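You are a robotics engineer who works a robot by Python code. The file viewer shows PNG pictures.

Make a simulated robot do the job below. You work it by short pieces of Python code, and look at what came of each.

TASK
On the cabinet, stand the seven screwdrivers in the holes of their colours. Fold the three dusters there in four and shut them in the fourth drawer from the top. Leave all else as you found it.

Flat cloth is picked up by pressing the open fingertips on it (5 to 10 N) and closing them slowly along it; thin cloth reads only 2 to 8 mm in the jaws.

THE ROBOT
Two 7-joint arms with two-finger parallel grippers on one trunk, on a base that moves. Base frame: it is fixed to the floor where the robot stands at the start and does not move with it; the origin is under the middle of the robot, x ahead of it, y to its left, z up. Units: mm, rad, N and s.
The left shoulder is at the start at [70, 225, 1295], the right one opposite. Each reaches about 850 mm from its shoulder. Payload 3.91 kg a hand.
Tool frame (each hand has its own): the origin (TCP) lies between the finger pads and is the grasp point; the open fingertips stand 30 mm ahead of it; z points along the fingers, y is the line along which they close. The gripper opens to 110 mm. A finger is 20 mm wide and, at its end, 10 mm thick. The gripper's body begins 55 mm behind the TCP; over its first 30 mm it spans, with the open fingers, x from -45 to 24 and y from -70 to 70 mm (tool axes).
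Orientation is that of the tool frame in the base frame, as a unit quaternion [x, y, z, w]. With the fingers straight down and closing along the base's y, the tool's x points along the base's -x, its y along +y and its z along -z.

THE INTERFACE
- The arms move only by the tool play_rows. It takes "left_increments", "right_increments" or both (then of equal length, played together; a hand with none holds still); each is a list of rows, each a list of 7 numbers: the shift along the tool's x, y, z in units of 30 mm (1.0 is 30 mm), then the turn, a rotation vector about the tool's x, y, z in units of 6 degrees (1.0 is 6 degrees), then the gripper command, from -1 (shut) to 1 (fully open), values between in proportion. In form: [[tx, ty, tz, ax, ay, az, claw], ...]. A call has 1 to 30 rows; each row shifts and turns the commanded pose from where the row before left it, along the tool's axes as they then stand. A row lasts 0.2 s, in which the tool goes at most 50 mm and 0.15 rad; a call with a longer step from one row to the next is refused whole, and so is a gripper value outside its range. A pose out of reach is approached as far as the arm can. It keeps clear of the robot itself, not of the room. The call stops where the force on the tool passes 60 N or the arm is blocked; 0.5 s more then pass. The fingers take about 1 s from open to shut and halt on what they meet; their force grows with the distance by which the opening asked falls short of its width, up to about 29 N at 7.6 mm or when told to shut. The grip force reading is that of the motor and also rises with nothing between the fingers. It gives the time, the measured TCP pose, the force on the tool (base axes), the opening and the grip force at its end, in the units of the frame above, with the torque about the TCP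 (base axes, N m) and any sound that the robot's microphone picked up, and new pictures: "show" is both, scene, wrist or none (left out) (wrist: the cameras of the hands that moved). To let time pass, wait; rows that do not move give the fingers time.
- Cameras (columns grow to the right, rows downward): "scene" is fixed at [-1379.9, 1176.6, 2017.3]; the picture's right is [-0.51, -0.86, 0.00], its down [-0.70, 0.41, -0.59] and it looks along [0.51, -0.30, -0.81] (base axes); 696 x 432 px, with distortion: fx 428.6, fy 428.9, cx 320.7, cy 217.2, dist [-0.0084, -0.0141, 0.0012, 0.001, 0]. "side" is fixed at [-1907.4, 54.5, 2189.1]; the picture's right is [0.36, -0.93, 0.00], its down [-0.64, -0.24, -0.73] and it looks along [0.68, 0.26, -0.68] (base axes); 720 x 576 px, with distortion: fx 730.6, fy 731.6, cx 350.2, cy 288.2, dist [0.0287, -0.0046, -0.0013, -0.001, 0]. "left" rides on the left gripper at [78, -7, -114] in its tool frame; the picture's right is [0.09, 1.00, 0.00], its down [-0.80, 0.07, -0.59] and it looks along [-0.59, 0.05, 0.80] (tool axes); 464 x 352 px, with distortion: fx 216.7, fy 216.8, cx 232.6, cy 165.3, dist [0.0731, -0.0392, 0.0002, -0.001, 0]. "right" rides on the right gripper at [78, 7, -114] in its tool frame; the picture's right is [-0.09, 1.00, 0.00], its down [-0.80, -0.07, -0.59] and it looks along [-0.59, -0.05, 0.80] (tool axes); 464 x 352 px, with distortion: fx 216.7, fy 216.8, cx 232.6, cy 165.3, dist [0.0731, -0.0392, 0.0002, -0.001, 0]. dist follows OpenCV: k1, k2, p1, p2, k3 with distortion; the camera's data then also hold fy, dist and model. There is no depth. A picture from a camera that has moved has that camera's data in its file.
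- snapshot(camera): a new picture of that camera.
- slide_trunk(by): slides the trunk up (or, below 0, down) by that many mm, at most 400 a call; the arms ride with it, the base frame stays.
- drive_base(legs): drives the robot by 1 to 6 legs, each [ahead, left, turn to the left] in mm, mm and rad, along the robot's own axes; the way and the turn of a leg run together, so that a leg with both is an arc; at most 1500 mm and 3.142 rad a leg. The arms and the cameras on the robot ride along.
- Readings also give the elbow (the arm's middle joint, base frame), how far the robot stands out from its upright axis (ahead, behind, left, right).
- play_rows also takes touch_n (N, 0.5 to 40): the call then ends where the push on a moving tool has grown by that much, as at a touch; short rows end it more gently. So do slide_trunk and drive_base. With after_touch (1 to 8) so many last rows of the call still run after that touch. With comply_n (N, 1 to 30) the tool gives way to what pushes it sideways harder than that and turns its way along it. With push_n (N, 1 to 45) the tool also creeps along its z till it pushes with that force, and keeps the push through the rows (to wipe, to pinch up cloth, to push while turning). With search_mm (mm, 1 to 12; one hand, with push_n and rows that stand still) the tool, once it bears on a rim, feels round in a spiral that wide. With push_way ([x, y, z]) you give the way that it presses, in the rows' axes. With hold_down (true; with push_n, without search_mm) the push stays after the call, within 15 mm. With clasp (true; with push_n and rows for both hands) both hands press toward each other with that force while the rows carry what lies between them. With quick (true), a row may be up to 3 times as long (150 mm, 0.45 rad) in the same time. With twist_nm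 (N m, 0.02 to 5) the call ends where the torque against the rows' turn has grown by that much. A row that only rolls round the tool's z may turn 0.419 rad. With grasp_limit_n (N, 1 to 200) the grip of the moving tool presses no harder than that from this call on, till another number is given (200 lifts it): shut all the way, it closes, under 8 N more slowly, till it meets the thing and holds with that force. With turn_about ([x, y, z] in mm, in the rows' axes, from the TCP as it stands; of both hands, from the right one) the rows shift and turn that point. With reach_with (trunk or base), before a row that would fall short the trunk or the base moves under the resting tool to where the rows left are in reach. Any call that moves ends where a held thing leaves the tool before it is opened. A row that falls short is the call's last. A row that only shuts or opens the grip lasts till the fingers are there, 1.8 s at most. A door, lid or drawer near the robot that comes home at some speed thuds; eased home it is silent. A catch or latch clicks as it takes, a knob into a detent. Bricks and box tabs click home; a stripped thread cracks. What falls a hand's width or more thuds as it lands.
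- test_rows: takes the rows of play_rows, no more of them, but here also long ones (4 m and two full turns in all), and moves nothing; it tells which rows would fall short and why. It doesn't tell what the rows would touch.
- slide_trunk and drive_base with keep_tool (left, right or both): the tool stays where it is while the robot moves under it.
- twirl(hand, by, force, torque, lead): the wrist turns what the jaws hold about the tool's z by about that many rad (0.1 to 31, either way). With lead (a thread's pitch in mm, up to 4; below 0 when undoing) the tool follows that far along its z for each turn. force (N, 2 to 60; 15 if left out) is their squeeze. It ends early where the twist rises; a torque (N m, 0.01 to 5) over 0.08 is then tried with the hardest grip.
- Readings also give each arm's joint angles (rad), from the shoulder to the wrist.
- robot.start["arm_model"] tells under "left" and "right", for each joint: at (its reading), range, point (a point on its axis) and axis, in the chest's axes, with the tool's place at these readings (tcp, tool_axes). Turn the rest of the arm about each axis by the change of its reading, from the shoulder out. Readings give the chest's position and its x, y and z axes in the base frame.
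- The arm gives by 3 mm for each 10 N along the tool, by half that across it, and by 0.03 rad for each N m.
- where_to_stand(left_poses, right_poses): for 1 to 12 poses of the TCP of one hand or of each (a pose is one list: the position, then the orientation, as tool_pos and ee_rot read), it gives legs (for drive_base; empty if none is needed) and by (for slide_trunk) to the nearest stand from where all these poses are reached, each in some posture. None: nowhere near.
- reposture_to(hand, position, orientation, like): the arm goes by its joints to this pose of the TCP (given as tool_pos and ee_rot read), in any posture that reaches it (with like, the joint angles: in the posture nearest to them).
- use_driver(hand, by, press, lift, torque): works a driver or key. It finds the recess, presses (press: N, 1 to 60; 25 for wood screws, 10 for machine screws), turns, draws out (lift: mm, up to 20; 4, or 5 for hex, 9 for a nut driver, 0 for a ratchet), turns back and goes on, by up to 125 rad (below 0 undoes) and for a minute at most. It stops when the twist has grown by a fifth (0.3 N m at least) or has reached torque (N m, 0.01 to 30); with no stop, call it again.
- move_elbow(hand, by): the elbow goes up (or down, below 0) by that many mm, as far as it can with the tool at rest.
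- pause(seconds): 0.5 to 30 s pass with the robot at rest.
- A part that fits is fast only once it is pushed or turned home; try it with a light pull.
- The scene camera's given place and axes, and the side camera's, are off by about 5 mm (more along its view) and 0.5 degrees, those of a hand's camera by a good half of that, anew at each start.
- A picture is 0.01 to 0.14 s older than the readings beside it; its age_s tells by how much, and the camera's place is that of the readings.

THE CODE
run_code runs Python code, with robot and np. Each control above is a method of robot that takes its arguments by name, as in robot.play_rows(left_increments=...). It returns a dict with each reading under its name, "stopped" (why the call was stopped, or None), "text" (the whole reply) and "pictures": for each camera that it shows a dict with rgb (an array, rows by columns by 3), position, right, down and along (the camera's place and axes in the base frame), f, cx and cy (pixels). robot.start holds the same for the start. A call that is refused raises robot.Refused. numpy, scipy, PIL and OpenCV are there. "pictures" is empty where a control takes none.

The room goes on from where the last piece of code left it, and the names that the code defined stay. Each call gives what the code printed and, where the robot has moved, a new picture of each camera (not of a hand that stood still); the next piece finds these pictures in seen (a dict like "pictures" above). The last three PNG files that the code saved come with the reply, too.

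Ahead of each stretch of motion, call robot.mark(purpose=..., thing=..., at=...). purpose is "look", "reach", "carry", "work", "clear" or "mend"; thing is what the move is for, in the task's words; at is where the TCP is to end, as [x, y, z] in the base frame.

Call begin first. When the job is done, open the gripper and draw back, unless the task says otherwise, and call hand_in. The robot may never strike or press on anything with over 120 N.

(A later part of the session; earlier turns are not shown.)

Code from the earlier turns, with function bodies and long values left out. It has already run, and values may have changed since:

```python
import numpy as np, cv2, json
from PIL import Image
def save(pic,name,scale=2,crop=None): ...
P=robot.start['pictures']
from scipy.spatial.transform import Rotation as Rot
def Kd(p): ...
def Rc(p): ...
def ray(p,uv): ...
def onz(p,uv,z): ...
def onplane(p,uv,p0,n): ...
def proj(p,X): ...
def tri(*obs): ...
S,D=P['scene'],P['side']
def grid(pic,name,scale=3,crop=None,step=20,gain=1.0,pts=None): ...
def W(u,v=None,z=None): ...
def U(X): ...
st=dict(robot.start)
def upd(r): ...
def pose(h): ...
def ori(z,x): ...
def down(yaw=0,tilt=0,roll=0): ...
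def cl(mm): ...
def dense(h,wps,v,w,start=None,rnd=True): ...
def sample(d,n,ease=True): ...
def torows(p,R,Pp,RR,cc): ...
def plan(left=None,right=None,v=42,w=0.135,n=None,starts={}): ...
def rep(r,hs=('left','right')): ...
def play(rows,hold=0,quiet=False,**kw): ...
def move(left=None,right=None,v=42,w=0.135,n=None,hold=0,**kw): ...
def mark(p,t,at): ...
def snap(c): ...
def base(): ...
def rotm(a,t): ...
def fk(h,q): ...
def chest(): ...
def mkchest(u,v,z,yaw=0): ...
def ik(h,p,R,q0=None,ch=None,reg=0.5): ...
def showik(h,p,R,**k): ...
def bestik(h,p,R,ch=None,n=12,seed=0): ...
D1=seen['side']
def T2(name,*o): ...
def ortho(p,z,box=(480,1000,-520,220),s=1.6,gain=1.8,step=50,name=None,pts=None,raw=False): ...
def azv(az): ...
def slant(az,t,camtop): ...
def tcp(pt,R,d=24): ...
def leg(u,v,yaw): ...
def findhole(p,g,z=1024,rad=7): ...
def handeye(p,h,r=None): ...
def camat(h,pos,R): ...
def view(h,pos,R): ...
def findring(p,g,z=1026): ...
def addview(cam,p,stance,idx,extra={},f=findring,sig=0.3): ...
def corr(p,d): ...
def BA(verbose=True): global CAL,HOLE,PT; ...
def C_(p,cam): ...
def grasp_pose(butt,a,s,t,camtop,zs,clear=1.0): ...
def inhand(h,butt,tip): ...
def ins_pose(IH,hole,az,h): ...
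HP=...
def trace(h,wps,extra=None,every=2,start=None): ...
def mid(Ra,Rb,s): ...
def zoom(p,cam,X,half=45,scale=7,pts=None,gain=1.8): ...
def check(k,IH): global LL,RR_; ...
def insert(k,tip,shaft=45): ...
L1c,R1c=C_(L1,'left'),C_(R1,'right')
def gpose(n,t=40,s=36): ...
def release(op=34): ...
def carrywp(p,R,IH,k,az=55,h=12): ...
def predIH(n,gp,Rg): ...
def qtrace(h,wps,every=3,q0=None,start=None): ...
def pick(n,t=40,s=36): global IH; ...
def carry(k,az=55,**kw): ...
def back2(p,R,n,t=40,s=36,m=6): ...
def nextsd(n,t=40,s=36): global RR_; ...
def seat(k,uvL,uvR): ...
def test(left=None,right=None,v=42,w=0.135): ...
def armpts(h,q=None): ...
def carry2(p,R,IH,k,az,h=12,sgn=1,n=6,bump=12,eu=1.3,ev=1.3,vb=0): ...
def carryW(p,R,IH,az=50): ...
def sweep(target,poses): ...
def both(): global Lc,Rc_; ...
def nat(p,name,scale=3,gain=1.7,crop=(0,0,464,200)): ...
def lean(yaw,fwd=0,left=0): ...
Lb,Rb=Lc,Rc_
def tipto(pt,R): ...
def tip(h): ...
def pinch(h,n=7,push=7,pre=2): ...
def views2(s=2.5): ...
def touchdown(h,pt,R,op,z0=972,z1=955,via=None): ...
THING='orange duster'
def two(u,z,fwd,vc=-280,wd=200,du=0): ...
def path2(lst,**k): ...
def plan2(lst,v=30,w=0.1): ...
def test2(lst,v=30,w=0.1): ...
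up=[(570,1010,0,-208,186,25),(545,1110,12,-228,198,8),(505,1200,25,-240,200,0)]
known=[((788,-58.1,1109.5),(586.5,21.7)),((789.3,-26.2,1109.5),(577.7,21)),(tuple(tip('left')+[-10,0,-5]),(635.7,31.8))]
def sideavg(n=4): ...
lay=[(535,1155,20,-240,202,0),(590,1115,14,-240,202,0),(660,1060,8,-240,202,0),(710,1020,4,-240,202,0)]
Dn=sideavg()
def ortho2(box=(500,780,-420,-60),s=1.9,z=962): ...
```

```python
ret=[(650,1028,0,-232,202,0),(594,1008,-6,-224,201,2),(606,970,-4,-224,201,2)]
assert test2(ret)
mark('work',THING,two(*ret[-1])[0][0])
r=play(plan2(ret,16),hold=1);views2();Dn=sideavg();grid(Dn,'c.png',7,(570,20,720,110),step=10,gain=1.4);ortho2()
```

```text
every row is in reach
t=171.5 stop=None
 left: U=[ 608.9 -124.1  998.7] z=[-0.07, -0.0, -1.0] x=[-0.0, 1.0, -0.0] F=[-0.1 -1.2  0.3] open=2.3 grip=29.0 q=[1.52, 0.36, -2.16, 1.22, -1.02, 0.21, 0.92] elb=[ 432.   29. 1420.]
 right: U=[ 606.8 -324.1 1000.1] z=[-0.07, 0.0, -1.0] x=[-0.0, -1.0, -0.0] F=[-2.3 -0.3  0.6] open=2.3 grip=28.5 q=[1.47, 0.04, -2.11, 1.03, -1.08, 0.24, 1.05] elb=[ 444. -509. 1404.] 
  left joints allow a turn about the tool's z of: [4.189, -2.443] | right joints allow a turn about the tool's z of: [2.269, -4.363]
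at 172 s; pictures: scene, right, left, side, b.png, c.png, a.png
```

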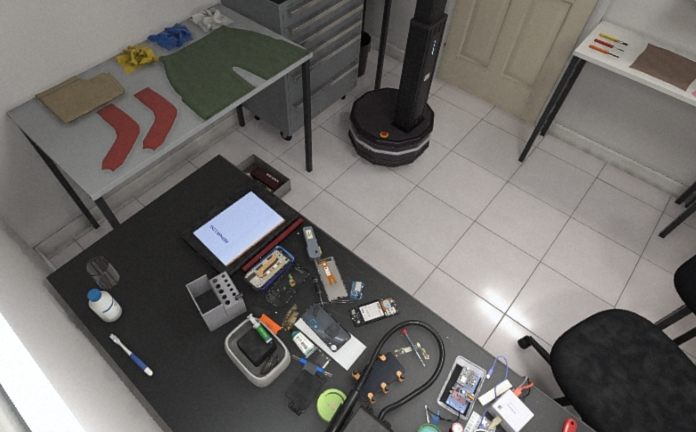

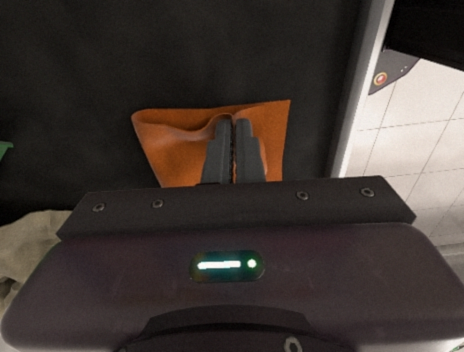

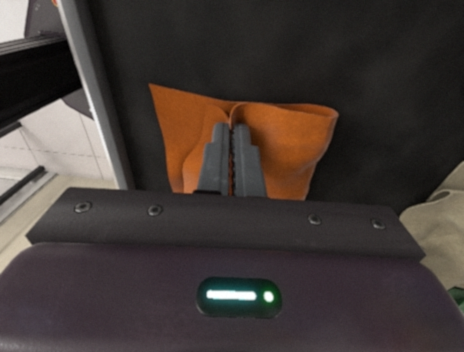

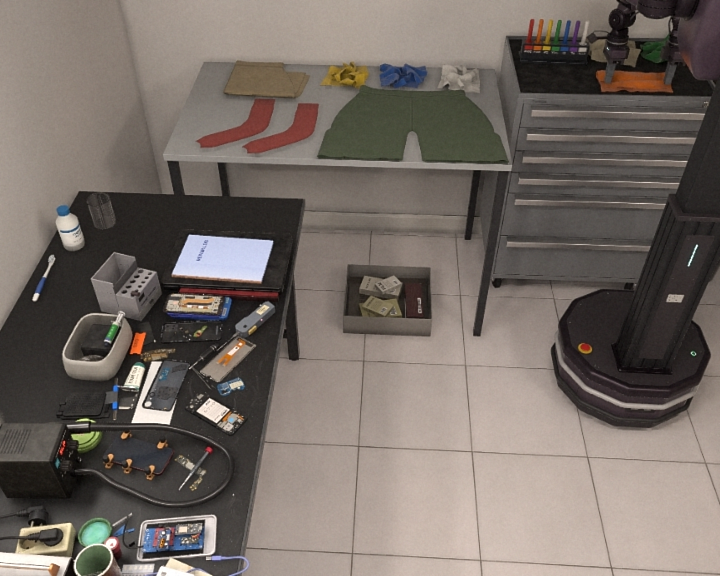

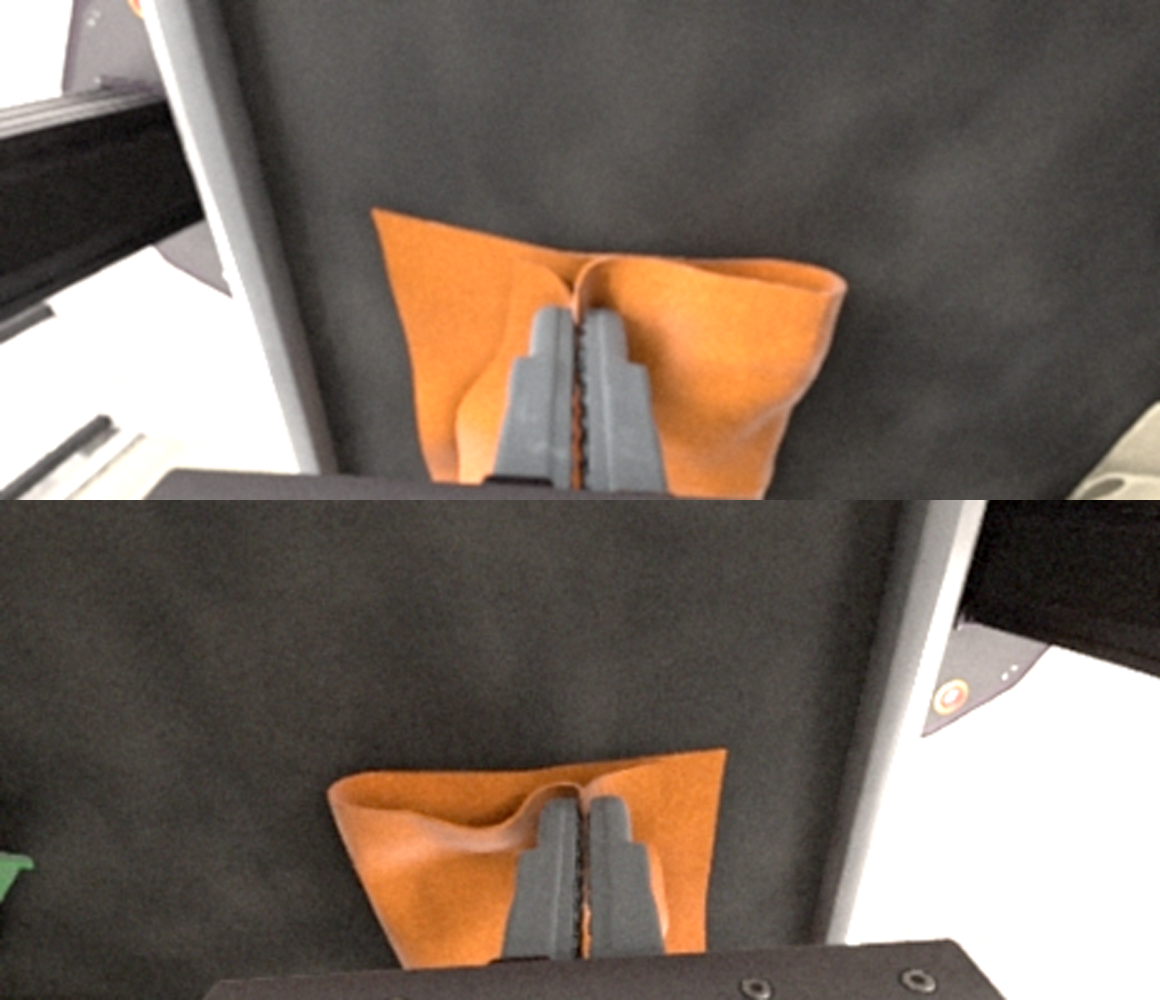

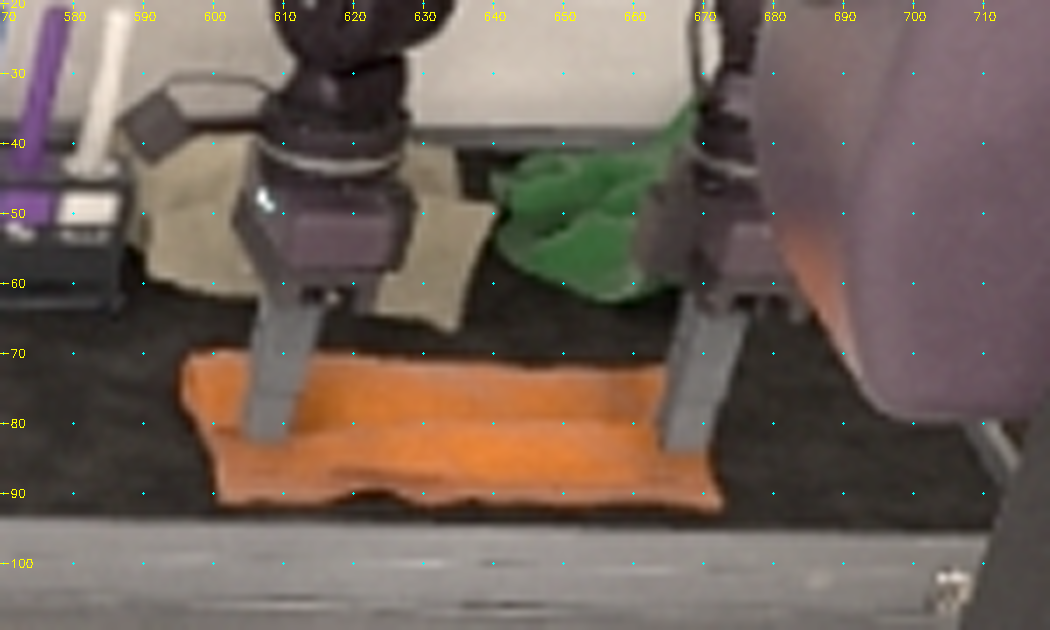

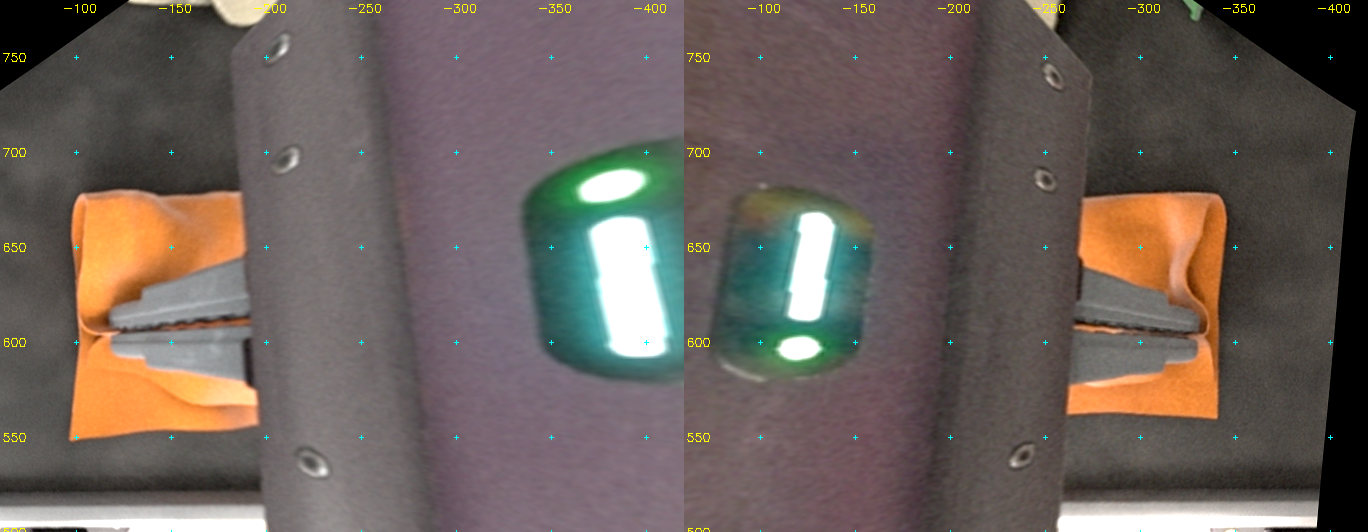

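```python
Rl,Rr2=lean(-90),lean(90)
Lw=[(tipto((600,-121,965.5),Rl),Rl,-1),(tipto((592,-121,965),Rl),Rl,cl(18)),(tipto((583,-121,965),Rl),Rl,cl(38)),(tipto((583,-121,965),Rl),Rl,cl(38))]
Rw_=[(tipto((611,-325,965.5),Rr2),Rr2,-1),(tipto((603,-325,965),Rr2),Rr2,cl(18)),(tipto((595,-325,965),Rr2),Rr2,cl(36)),(tipto((595,-325,965),Rr2),Rr2,cl(36))]
mark('clear',THING,Lw[-1][0])
r=move(left=Lw,right=Rw_,v=4.5,hold=2);views2();ortho2()
```

```text
t=173.5 stop=None
 left: U=[ 582.8 -120.6  995.5] z=[0.0, 0.0, -1.0] x=[0.0, 1.0, 0.0] F=[ 1.1 -0.6  0.2] open=38.4 grip=0.1 q=[1.53, 0.47, -2.15, 1.43, -0.97, 0.04, 0.99] elb=[ 421.   57. 1424.]
 right: U=[ 595.2 -325.1  994.6] z=[-0.0, -0.0, -1.0] x=[0.0, -1.0, 0.0] F=[ 1.7  1.5 -0.4] open=35.7 grip=0.1 q=[1.47, 0.1, -2.1, 1.17, -1.03, 0.1, 1.12] elb=[ 443. -527. 1405.] 
  left joints allow a turn about the tool's z of: [4.189, -2.269] | right joints allow a turn about the tool's z of: [2.269, -4.363]
at 174 s; pictures: scene, right, left, side, b.png, a.png
```

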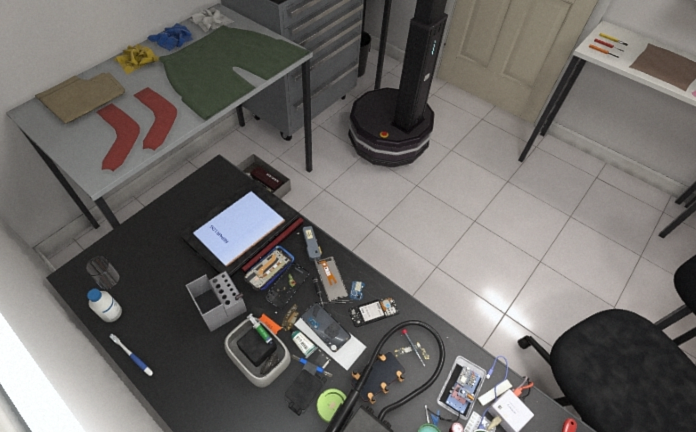

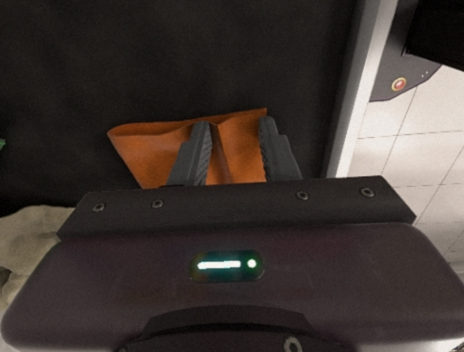

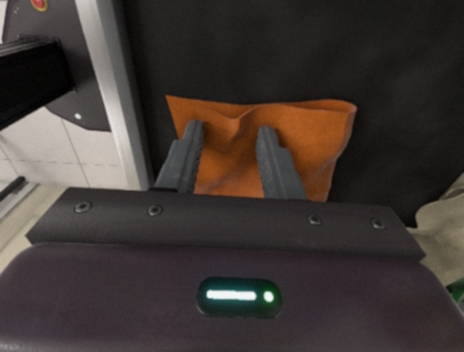

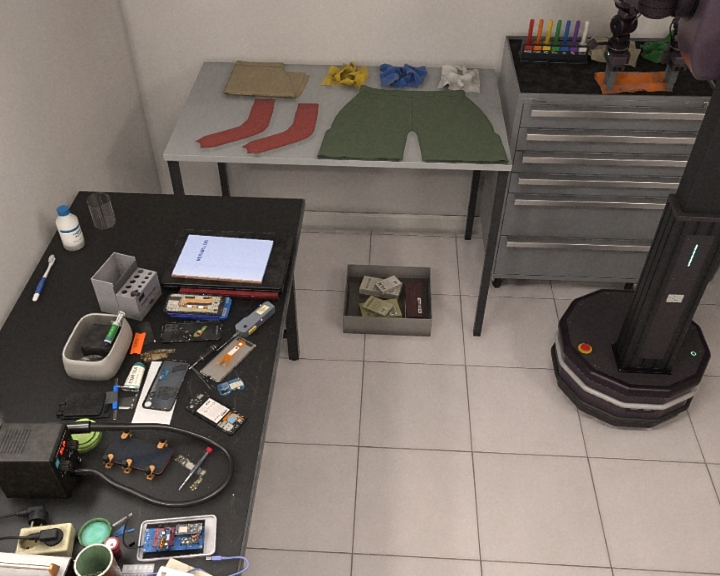

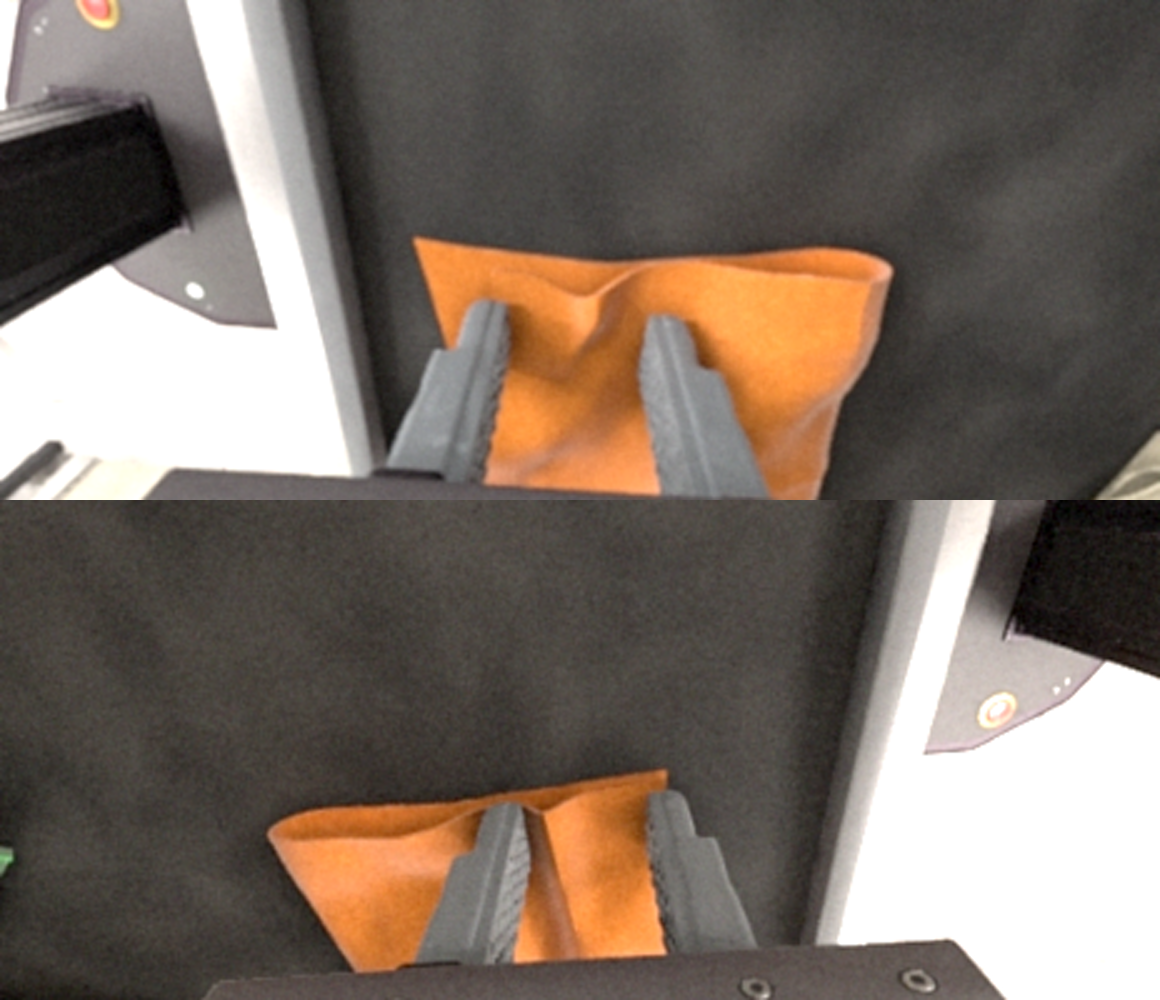

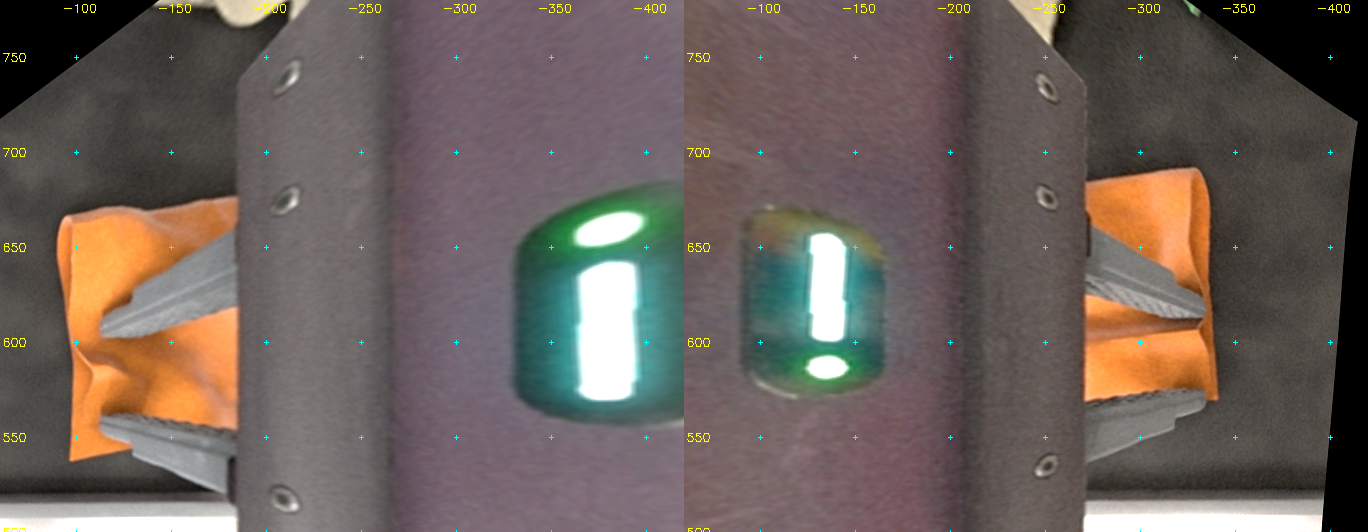

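```python
print('column',[U(onz(S,q,z)).round() for z in(270,) for q in[(367,155),(381,167),(403,157)]])
RLm=lean(7,0,0);RH=lean(90,78,0)
Lw=[(tipto((585,-121,1005),Rl),Rl),(tipto((605,-215,1050),RLm),RLm,cl(50))]
Rw_=[(tipto((593,-325,1005),Rr2),Rr2),(W(480,-370,1060),lean(90,15),cl(45)),(W(405,-385,1000),lean(90,30)),(W(385,-385,900),lean(90,55)),(W(405,-380,835),RH)]
trace('right',Rw_);test(left=Lw,right=Rw_)
ch=mkchest(83,-289,1275)
for u in(405,480,230): bestik('right',W(u,-380,648),RH,ch=ch,n=4)
bestik('left',*Lw[-1][:2],ch=ch,n=4)
```

```text
column [array([-20.,  93., 270.]), array([-134.,  113.,  270.]), array([-179.,  -31.,  270.])]
0 tcp [ 594. -325. 1015.] low [ 614. -315.  985.] umax 664 vmax -280
2 tcp [ 538. -347. 1047.] low [ 522. -337. 1015.] umax 601 vmax -302
4 tcp [ 467. -373. 1050.] low [ 457. -363. 1015.] umax 518 vmax -328
6 tcp [ 405. -385. 1000.] low [ 403. -375.  964.] umax 439 vmax -340
8 tcp [ 393. -385.  941.] low [ 400. -375.  906.] umax 429 vmax -340
10 tcp [ 389. -384.  887.] low [ 405. -374.  855.] umax 425 vmax -339
12 tcp [ 402. -381.  845.] low [ 330. -405.  793.] umax 436 vmax -336
13 tcp [ 405. -380.  835.] low [ 337. -335.  778.] umax 439 vmax -335
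15 right hand would fall short: row 13, 14, 15 (row 13: joint 3, 5 at its end (1 is at the shoulder); short by 8.0 mm and 0.035 rad; another posture of the arm reaches the last pose; with reach_with the robot looks for a place from which the rows are in reach)
right [-0.26, -0.07, -0.66, 0.74, 0.88, 0.67, -1.04] err 0.0 margin 0.31 elb [  89. -481.  983.] wr [ 219. -380.  688.]
right [-0.09, -0.1, -0.64, 0.63, 0.82, 0.6, -1.04] err 0.0 margin 0.28 elb [ 140. -473.  978.] wr [ 294. -380.  688.]
right [-0.59, -0.16, -0.41, 0.74, 0.78, 1.1, -1.16] err 0.0 margin 0.22 elb [   3. -459. 1019.] wr [  44. -380.  688.]
left [0.45, -0.14, -0.29, 1.79, 0.0, -1.99, 0.44] err 65.7 margin 0.00 elb [ 298. -113. 1018.] wr [ 573. -205. 1232.]
at 174 s; pictures: scene, side
```

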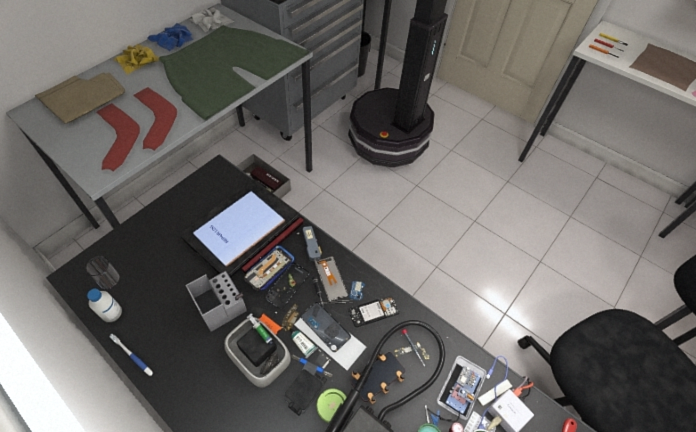

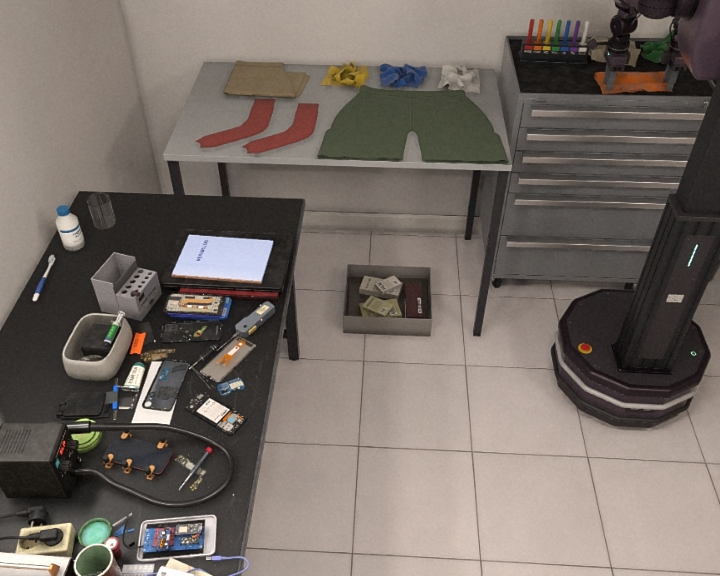

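```python
Rw_=[(tipto((593,-325,1005),Rr2),Rr2),(W(490,-375,1055),lean(90,15),cl(45)),(W(400,-420,1000),lean(90,30))]
r=test(left=Lw,right=Rw_);assert 'every' in r['text']
mark('clear',THING,Lw[-1][0])
r=move(left=Lw,right=Rw_,v=35);views2();Dn=sideavg();grid(Dn,'c.png',7,(570,20,720,110),step=10,gain=1.4)
ortho(Lc,965,(510,740,-400,-50),3.2,step=50,name='a.png')
```

```text
15 every row is in reach
t=177.1 stop=None
 left: U=[ 605.1 -216.  1080. ] z=[0.01, 0.0, -1.0] x=[-0.99, -0.13, -0.01] F=[ 0.4 -0.  -0.6] open=49.4 grip=0.1 q=[1.5, 0.31, -1.8, 1.32, -1.31, -0.01, 2.72] elb=[ 438.    9. 1420.]
 right: U=[ 399.6 -421.5 1000. ] z=[0.5, 0.0, -0.87] x=[-0.0, -1.0, -0.0] F=[ 0.6 -0.3 -0.3] open=45.6 grip=0.1 q=[1.39, 0.59, -2.32, 2.2, -0.77, -1.11, 1.35] elb=[ 396. -668. 1385.] 
  left joints allow a turn about the tool's z of: [6.109, -0.349] | right joints allow a turn about the tool's z of: [5.061, -4.712]
at 177 s; pictures: scene, right, left, side, b.png, c.png, a.png
```

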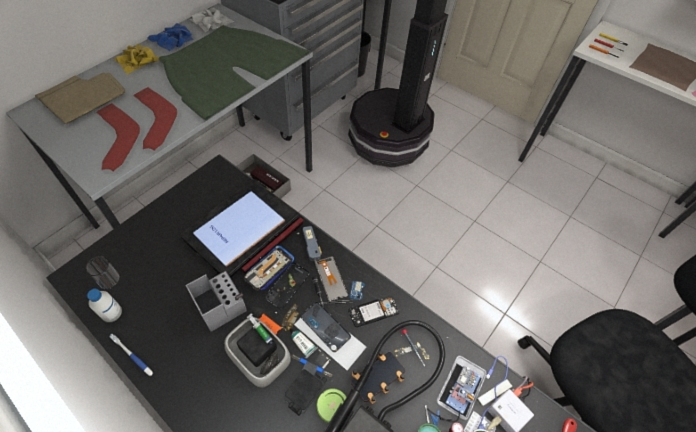

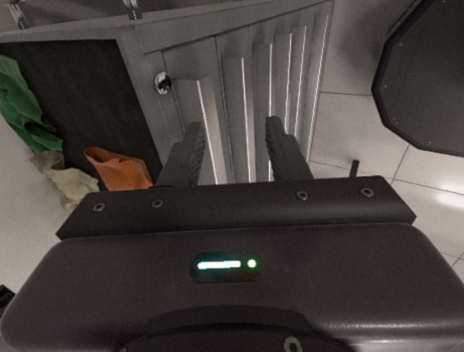

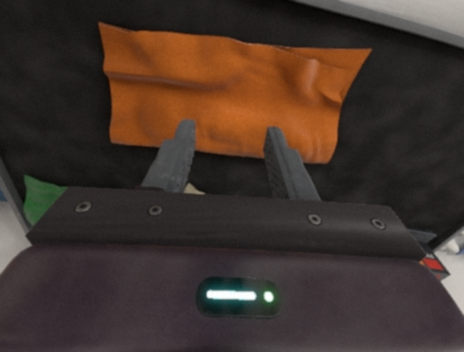

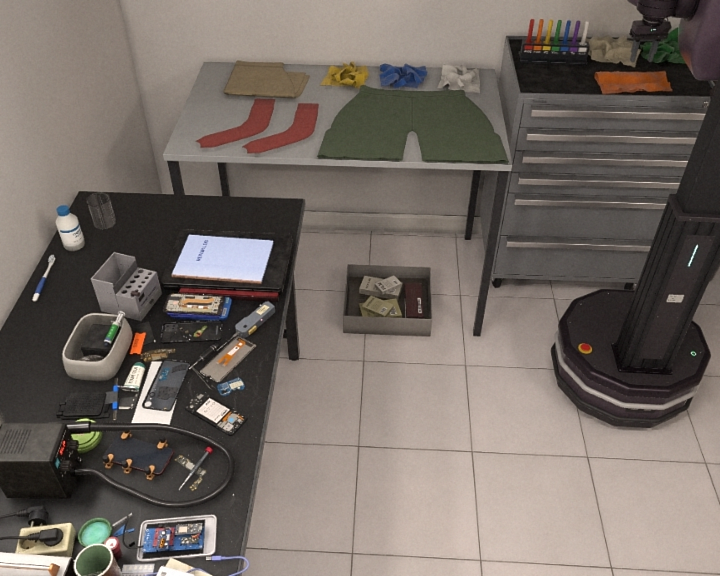

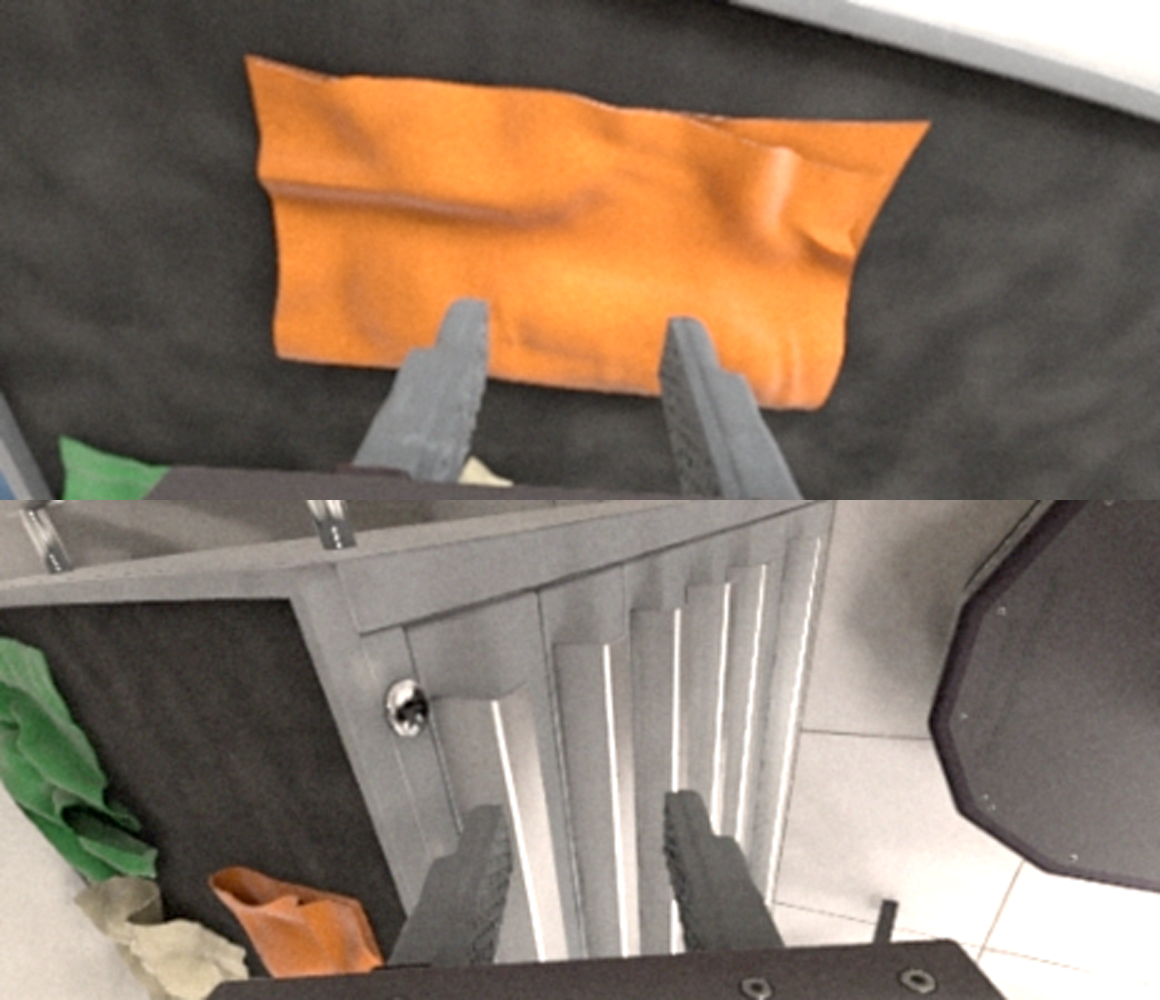

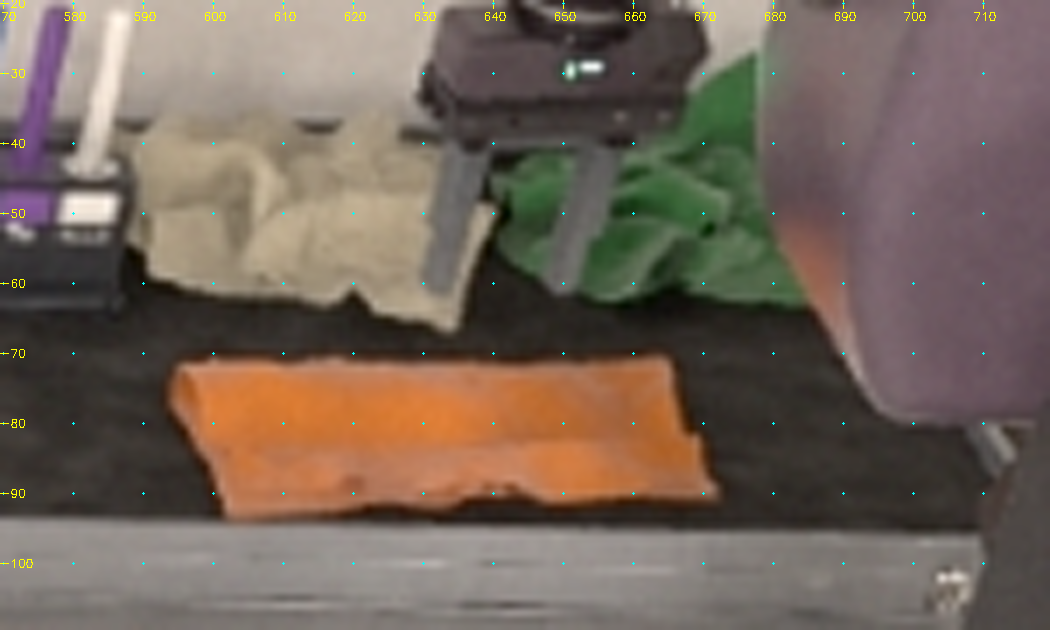

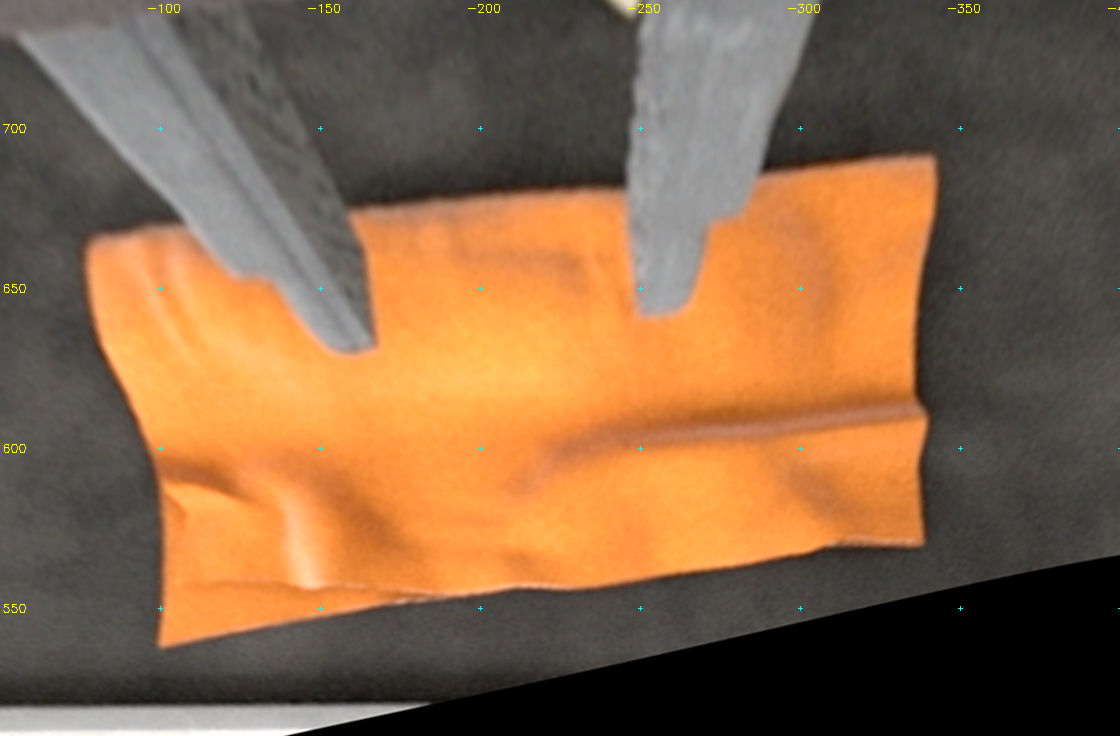

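```python
D1c=dict(D1);D1c['cx']-=2
for i,(a,b) in enumerate([((198,80),(706.3,114)),((242.5,58),(697.3,138)),((271,44),(689,161)),((290.5,34),(680.5,182.5)),((306,26.5),(672.5,204)),((327,15.5),(657,246))]):
    T2('h%d'%(i+1),(Rc_,a),(D1c,b))
grid(Rc_,'a.png',6,(130,0,350,130),step=10,gain=1.5)
def jpath(h,q1,ch=None):
    c,C=ch or chest();q0=np.array(st[h+'_joint angles'])
    for s in np.linspace(0,1,9):
        a,b,jp,_=fk(h,q0+(q1-q0)*s);X=U(HP@(C@b).T+C@a+c);print(round(s,2),U(C@a+c).round(),'umax',X[:,0].max().round(),'vmin',X[:,1].min().round(),'elb',U(C@jp[3]+c).round())
q1=showik('right',W(390,-390,830),RH,q0=np.array([-0.26,-0.07,-0.66,0.74,0.88,0.67,-1.04]));jpath('right',q1)
for via in [[(W(380,-470,930),lean(90,55)),(W(395,-400,835),RH)],[(W(360,-440,960),lean(90,70)),(W(395,-390,840),RH)],[(W(400,-420,880),lean(90,45)),(W(400,-390,830),lean(90,65))]]:
    test(right=via)
```

```text
h1 [ 477.6 -441.3  931.9] [2.1 2.1]
h2 [ 477.3 -441.3  841. ] [1.6 1.6]
h3 [ 476.8 -441.5  749.6] [0.6 0.6]
h4 [ 478.  -441.   657.6] [0.9 0.9]
h5 [ 477.2 -440.7  562.6] [0.7 0.7]
h6 [ 478.2 -441.5  361. ] [0. 0.]
right [-0.33, 0.01, -0.71, 0.89, 0.91, 0.61, -1.04] err 0.0 margin 0.39 elb [  66. -502. 1156.] wr [ 204. -390.  869.]
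0.0 [ 399. -422. 1001.] umax 432.0 vmin -522.0 elb [ 400. -669. 1384.]
0.12 [ 385. -315.  970.] umax 434.0 vmin -444.0 elb [ 394. -647. 1331.]
0.25 [ 384. -208.  970.] umax 443.0 vmin -363.0 elb [ 374. -626. 1278.]
0.38 [ 410. -126.  992.] umax 468.0 vmin -297.0 elb [ 342. -604. 1231.]
0.5 [ 460.  -92. 1011.] umax 508.0 vmin -282.0 elb [ 298. -583. 1192.]
0.62 [ 513. -115. 1002.] umax 549.0 vmin -301.0 elb [ 246. -562. 1164.]
0.75 [ 535. -188.  956.] umax 572.0 vmin -346.0 elb [ 188. -541. 1148.]
0.88 [ 497. -289.  889.] umax 532.0 vmin -422.0 elb [ 127. -521. 1145.]
1.0 [ 390. -390.  830.] umax 424.0 vmin -490.0 elb [  66. -502. 1156.]
8 every row is in reach
10 every row is in reach
7 every row is in reach
at 177 s; pictures: scene, side, a.png
```

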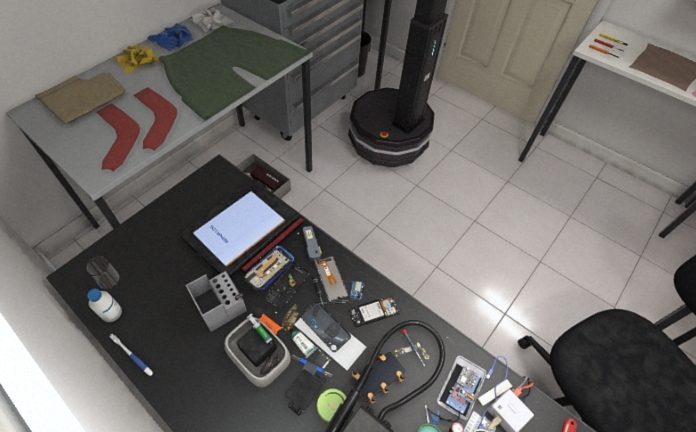

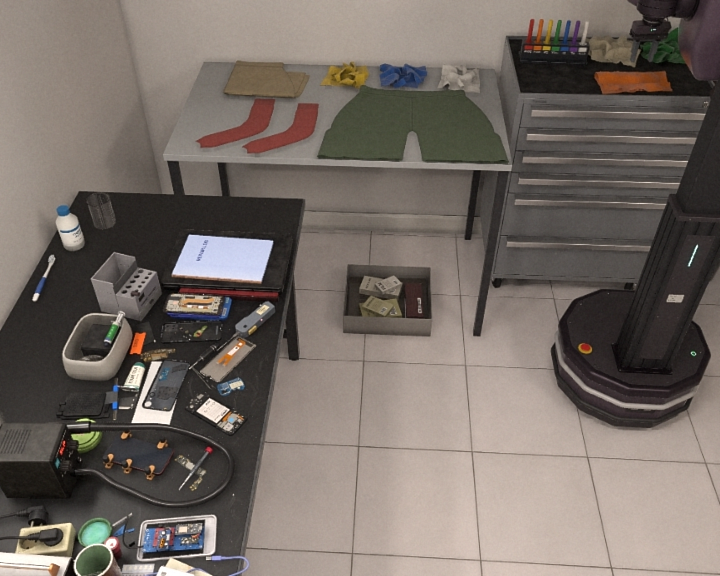

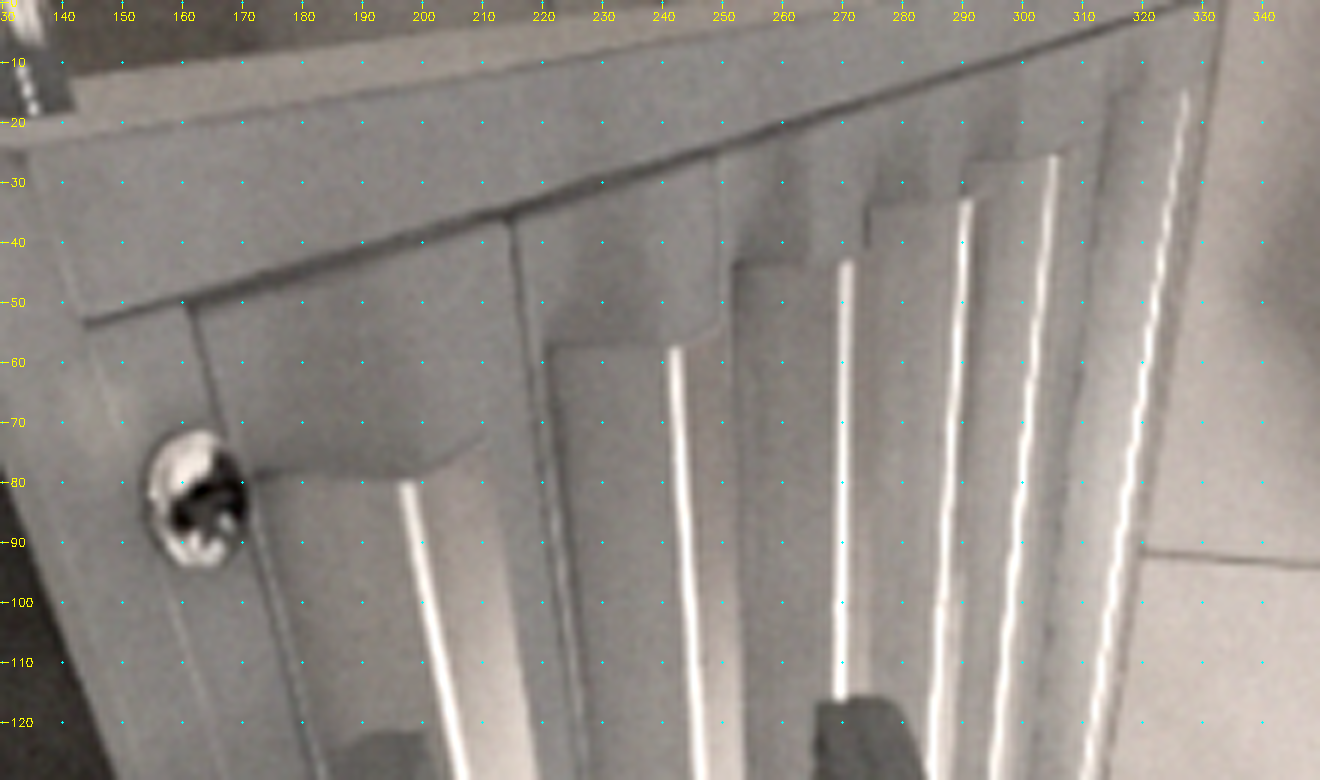

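```python
nv=W(0,1,0)
for q in[(171,78),(197,80),(210,73),(221,57),(242,58),(250,53.5)]: print(q,U(onplane(Rc_,q,W(0,-441.3,0),nv)))
dz=190;RH=lean(90,80,0)
for via in [[(W(380,-470,930),lean(90,55)),(W(395,-400,649+dz),RH)],[(W(360,-440,960),lean(90,70)),(W(395,-390,649+dz),RH)]]:
    test(right=via+[(W(467,-385,653+dz),RH),(W(215,-385,653+dz),RH)])
ch=mkchest(83,-289,1444-dz);ql=np.array(st['left_joint angles'])
showik('left',*pose('left'),q0=ql,ch=ch);showik('left',W(612,-218,992),RLm,q0=ql,ch=ch)
showik('left',W(400,-100,640),lean(0,0,-30),q0=ql,ch=ch);bestik('left',W(400,-100,640),lean(0,0,-30),ch=ch,n=4)
```

```text
(171, 78) [ 512.4 -441.3  929.5]
(197, 80) [ 479.9 -441.3  927.9]
(210, 73) [ 481.4 -441.3  903.4]
(221, 57) [ 512.3 -441.3  833.4]
(242, 58) [ 479.6 -441.3  835.5]
(250, 53.5) [ 481.1 -441.3  810.2]
16 right hand would fall short: row 13, 15, 16 (row 13: the arm would meet the robot's body; short by 7.0 mm and 0.0 rad; no clear posture reaches the last pose from here; it does with the base 71.0 mm ahead and 71.0 to the left; it does with the tool turned by [-0.017, 0.192, 0.175] rad about the base axes; with reach_with the robot looks for a place from which the rows are in reach)
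18 right hand would fall short: row 15, 16, 17, 18 (row 15: the arm would meet the robot's body; short by 7.0 mm and 0.0 rad; no clear posture reaches the last pose from here; it does with the base 71.0 mm ahead and 71.0 to the left; it does with the tool turned by [-0.017, 0.192, 0.175] rad about the base axes; with reach_with the robot looks for a place from which the rows are in reach)
left [2.1, 0.27, -2.07, 1.49, -1.27, 0.53, 2.88] err 0.0 margin 0.11 elb [ 409.   -2. 1396.] wr [ 604. -216. 1270.]
left [1.86, 0.27, -2.0, 1.43, -1.26, 0.32, 2.83] err 0.0 margin 0.15 elb [ 435.   -1. 1330.] wr [ 612. -218. 1182.]
left [0.7, 0.89, -1.77, 1.45, -0.4, 0.09, 1.94] err 0.0 margin 0.77 elb [ 280.  157. 1097.] wr [400.  -5. 805.]
left [0.15, 0.8, -0.89, 1.4, -0.79, -0.12, 1.55] err 0.0 margin 0.65 elb [ 197.  140. 1039.] wr [400.  -5. 805.]
at 177 s; pictures: scene, side
```

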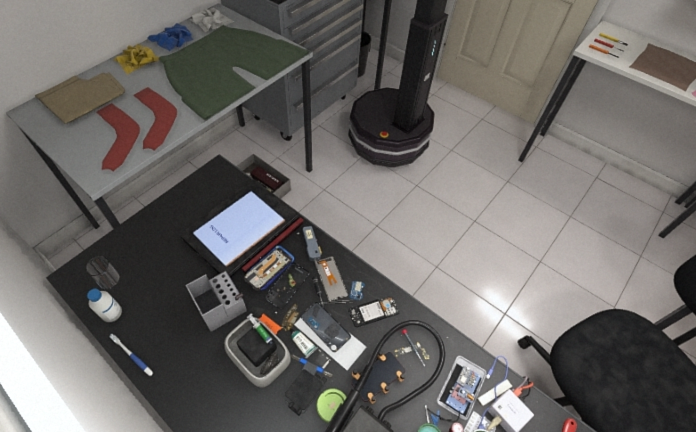

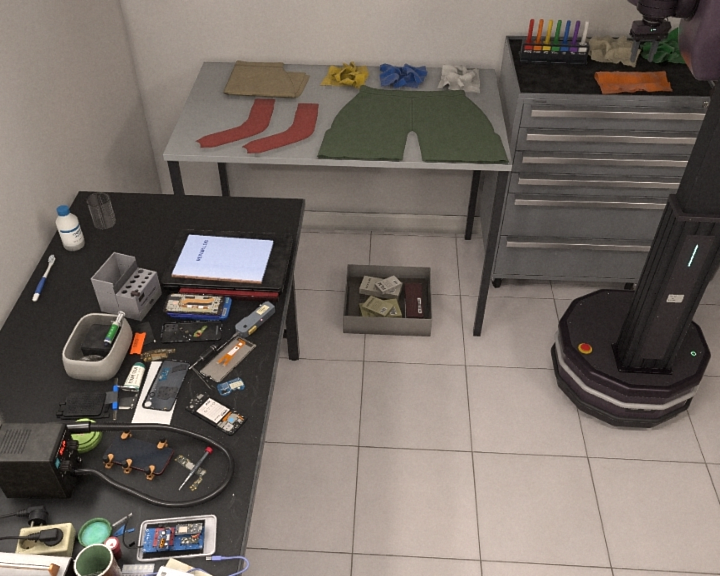

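```python
def RHy(yaw,pitch=8): return Rot.from_euler('z',np.radians(yaw))*lean(90,90-pitch,0)
for dz,v,yaw in[(200,-410,10),(200,-415,15),(230,-410,10),(230,-420,0)]:
    R_=RHy(yaw);print(dz,v,yaw)
    test(right=[(W(385,-460,940),mid(pose('right')[1],R_,.55)),(W(400,v-15,646+dz),R_),(W(468,v,646+dz),R_),(W(215,v,646+dz),R_)])
print(U(onz(Rb,(216,112),0)))
```

```text
200 -410 10
16 right hand would fall short: row 15 (row 15: the arm would meet the robot's body; short by 38.0 mm and 0.0 rad; another posture of the arm reaches the last pose; with reach_with the robot looks for a place from which the rows are in reach)
200 -415 15
16 every row is in reach
230 -410 10
16 every row is in reach
230 -420 0
16 right hand would fall short: row 14 (row 14: the arm would meet the robot's body; short by 18.0 mm and 0.0 rad; another posture of the arm reaches the last pose; with reach_with the robot looks for a place from which the rows are in reach)
[2284.5 -318.5    0. ]
at 177 s; pictures: scene, side
```

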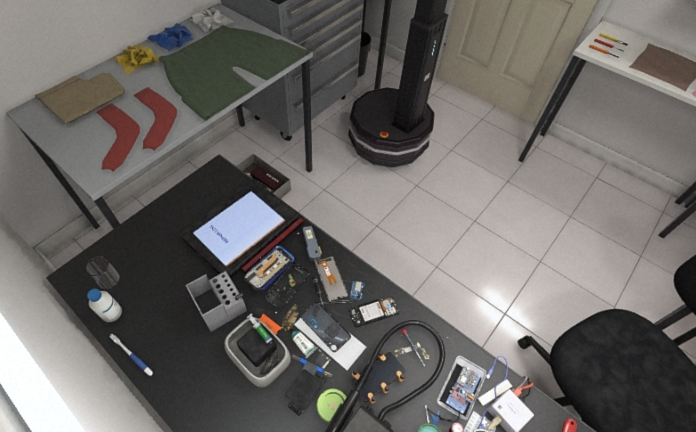

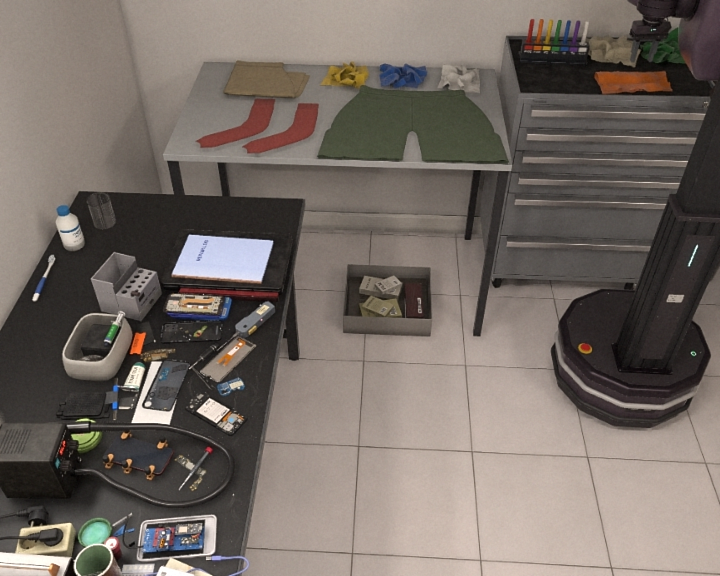

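```python
X=T2('table BL',(R1c,(187,137)),(Rb,(197,118)))
print([U(onz(R1c,q,X[2])) for q in[(150,85),(112,25)]],U(onz(Rb,(198,5),X[2])))
print('leg',U(onz(C_(P['right'],'right'),(161,96),0)),U(onz(C_(P['left'],'left'),(70,79),0)))
dz=215;R_=RHy(13)
Rw_=[(W(385,-410,940),mid(pose('right')[1],R_,.55),cl(50)),(W(390,-395,646+dz),R_,cl(50))]
trace('right',Rw_,extra=[[100,-22,-100],[100,22,-135]],every=1)
test(right=Rw_+[(W(430,-415,646+dz),R_),(W(468,-410,646+dz),R_),(W(215,-410,646+dz),R_)])
```

```text
table BL [ 941.6 -556.1  870.3] [0.7 0.7]
[array([ 699.2, -563.1,  870.3]), array([ 551.3, -559.1,  870.3])] [ 643.  -565.   870.3]
leg [ 400.  -572.8    0. ] [ 406.6 -576.8    0. ]
0 tcp [ 398. -420.  992.] low [ 398. -430.  956.] umax 431 vmax -375 obj [[362.0, -521.0, 1087.0], [306.0, -522.0, 1091.0]]
1 tcp [ 394. -417.  977.] low [ 399. -426.  941.] umax 429 vmax -373 obj [[350.0, -521.0, 1064.0], [294.0, -523.0, 1062.0]]
2 tcp [ 390. -414.  961.] low [ 400. -422.  926.] umax 427 vmax -371 obj [[338.0, -521.0, 1041.0], [283.0, -525.0, 1031.0]]
3 tcp [ 386. -411.  945.] low [ 401. -418.  912.] umax 423 vmax -370 obj [[328.0, -520.0, 1017.0], [274.0, -526.0, 1000.0]]
4 tcp [ 386. -407.  924.] low [ 310. -441.  885.] umax 423 vmax -367 obj [[322.0, -519.0, 986.0], [272.0, -526.0, 962.0]]
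5 tcp [ 388. -402.  899.] low [ 318. -438.  850.] umax 424 vmax -365 obj [[320.0, -517.0, 950.0], [273.0, -525.0, 920.0]]
6 tcp [ 389. -397.  874.] low [ 328. -435.  816.] umax 424 vmax -362 obj [[319.0, -515.0, 915.0], [277.0, -524.0, 879.0]]
7 tcp [ 390. -395.  861.] low [ 317. -366.  799.] umax 424 vmax -361 obj [[319.0, -514.0, 897.0], [279.0, -523.0, 858.0]]
16 every row is in reach
at 177 s; pictures: scene, side
```

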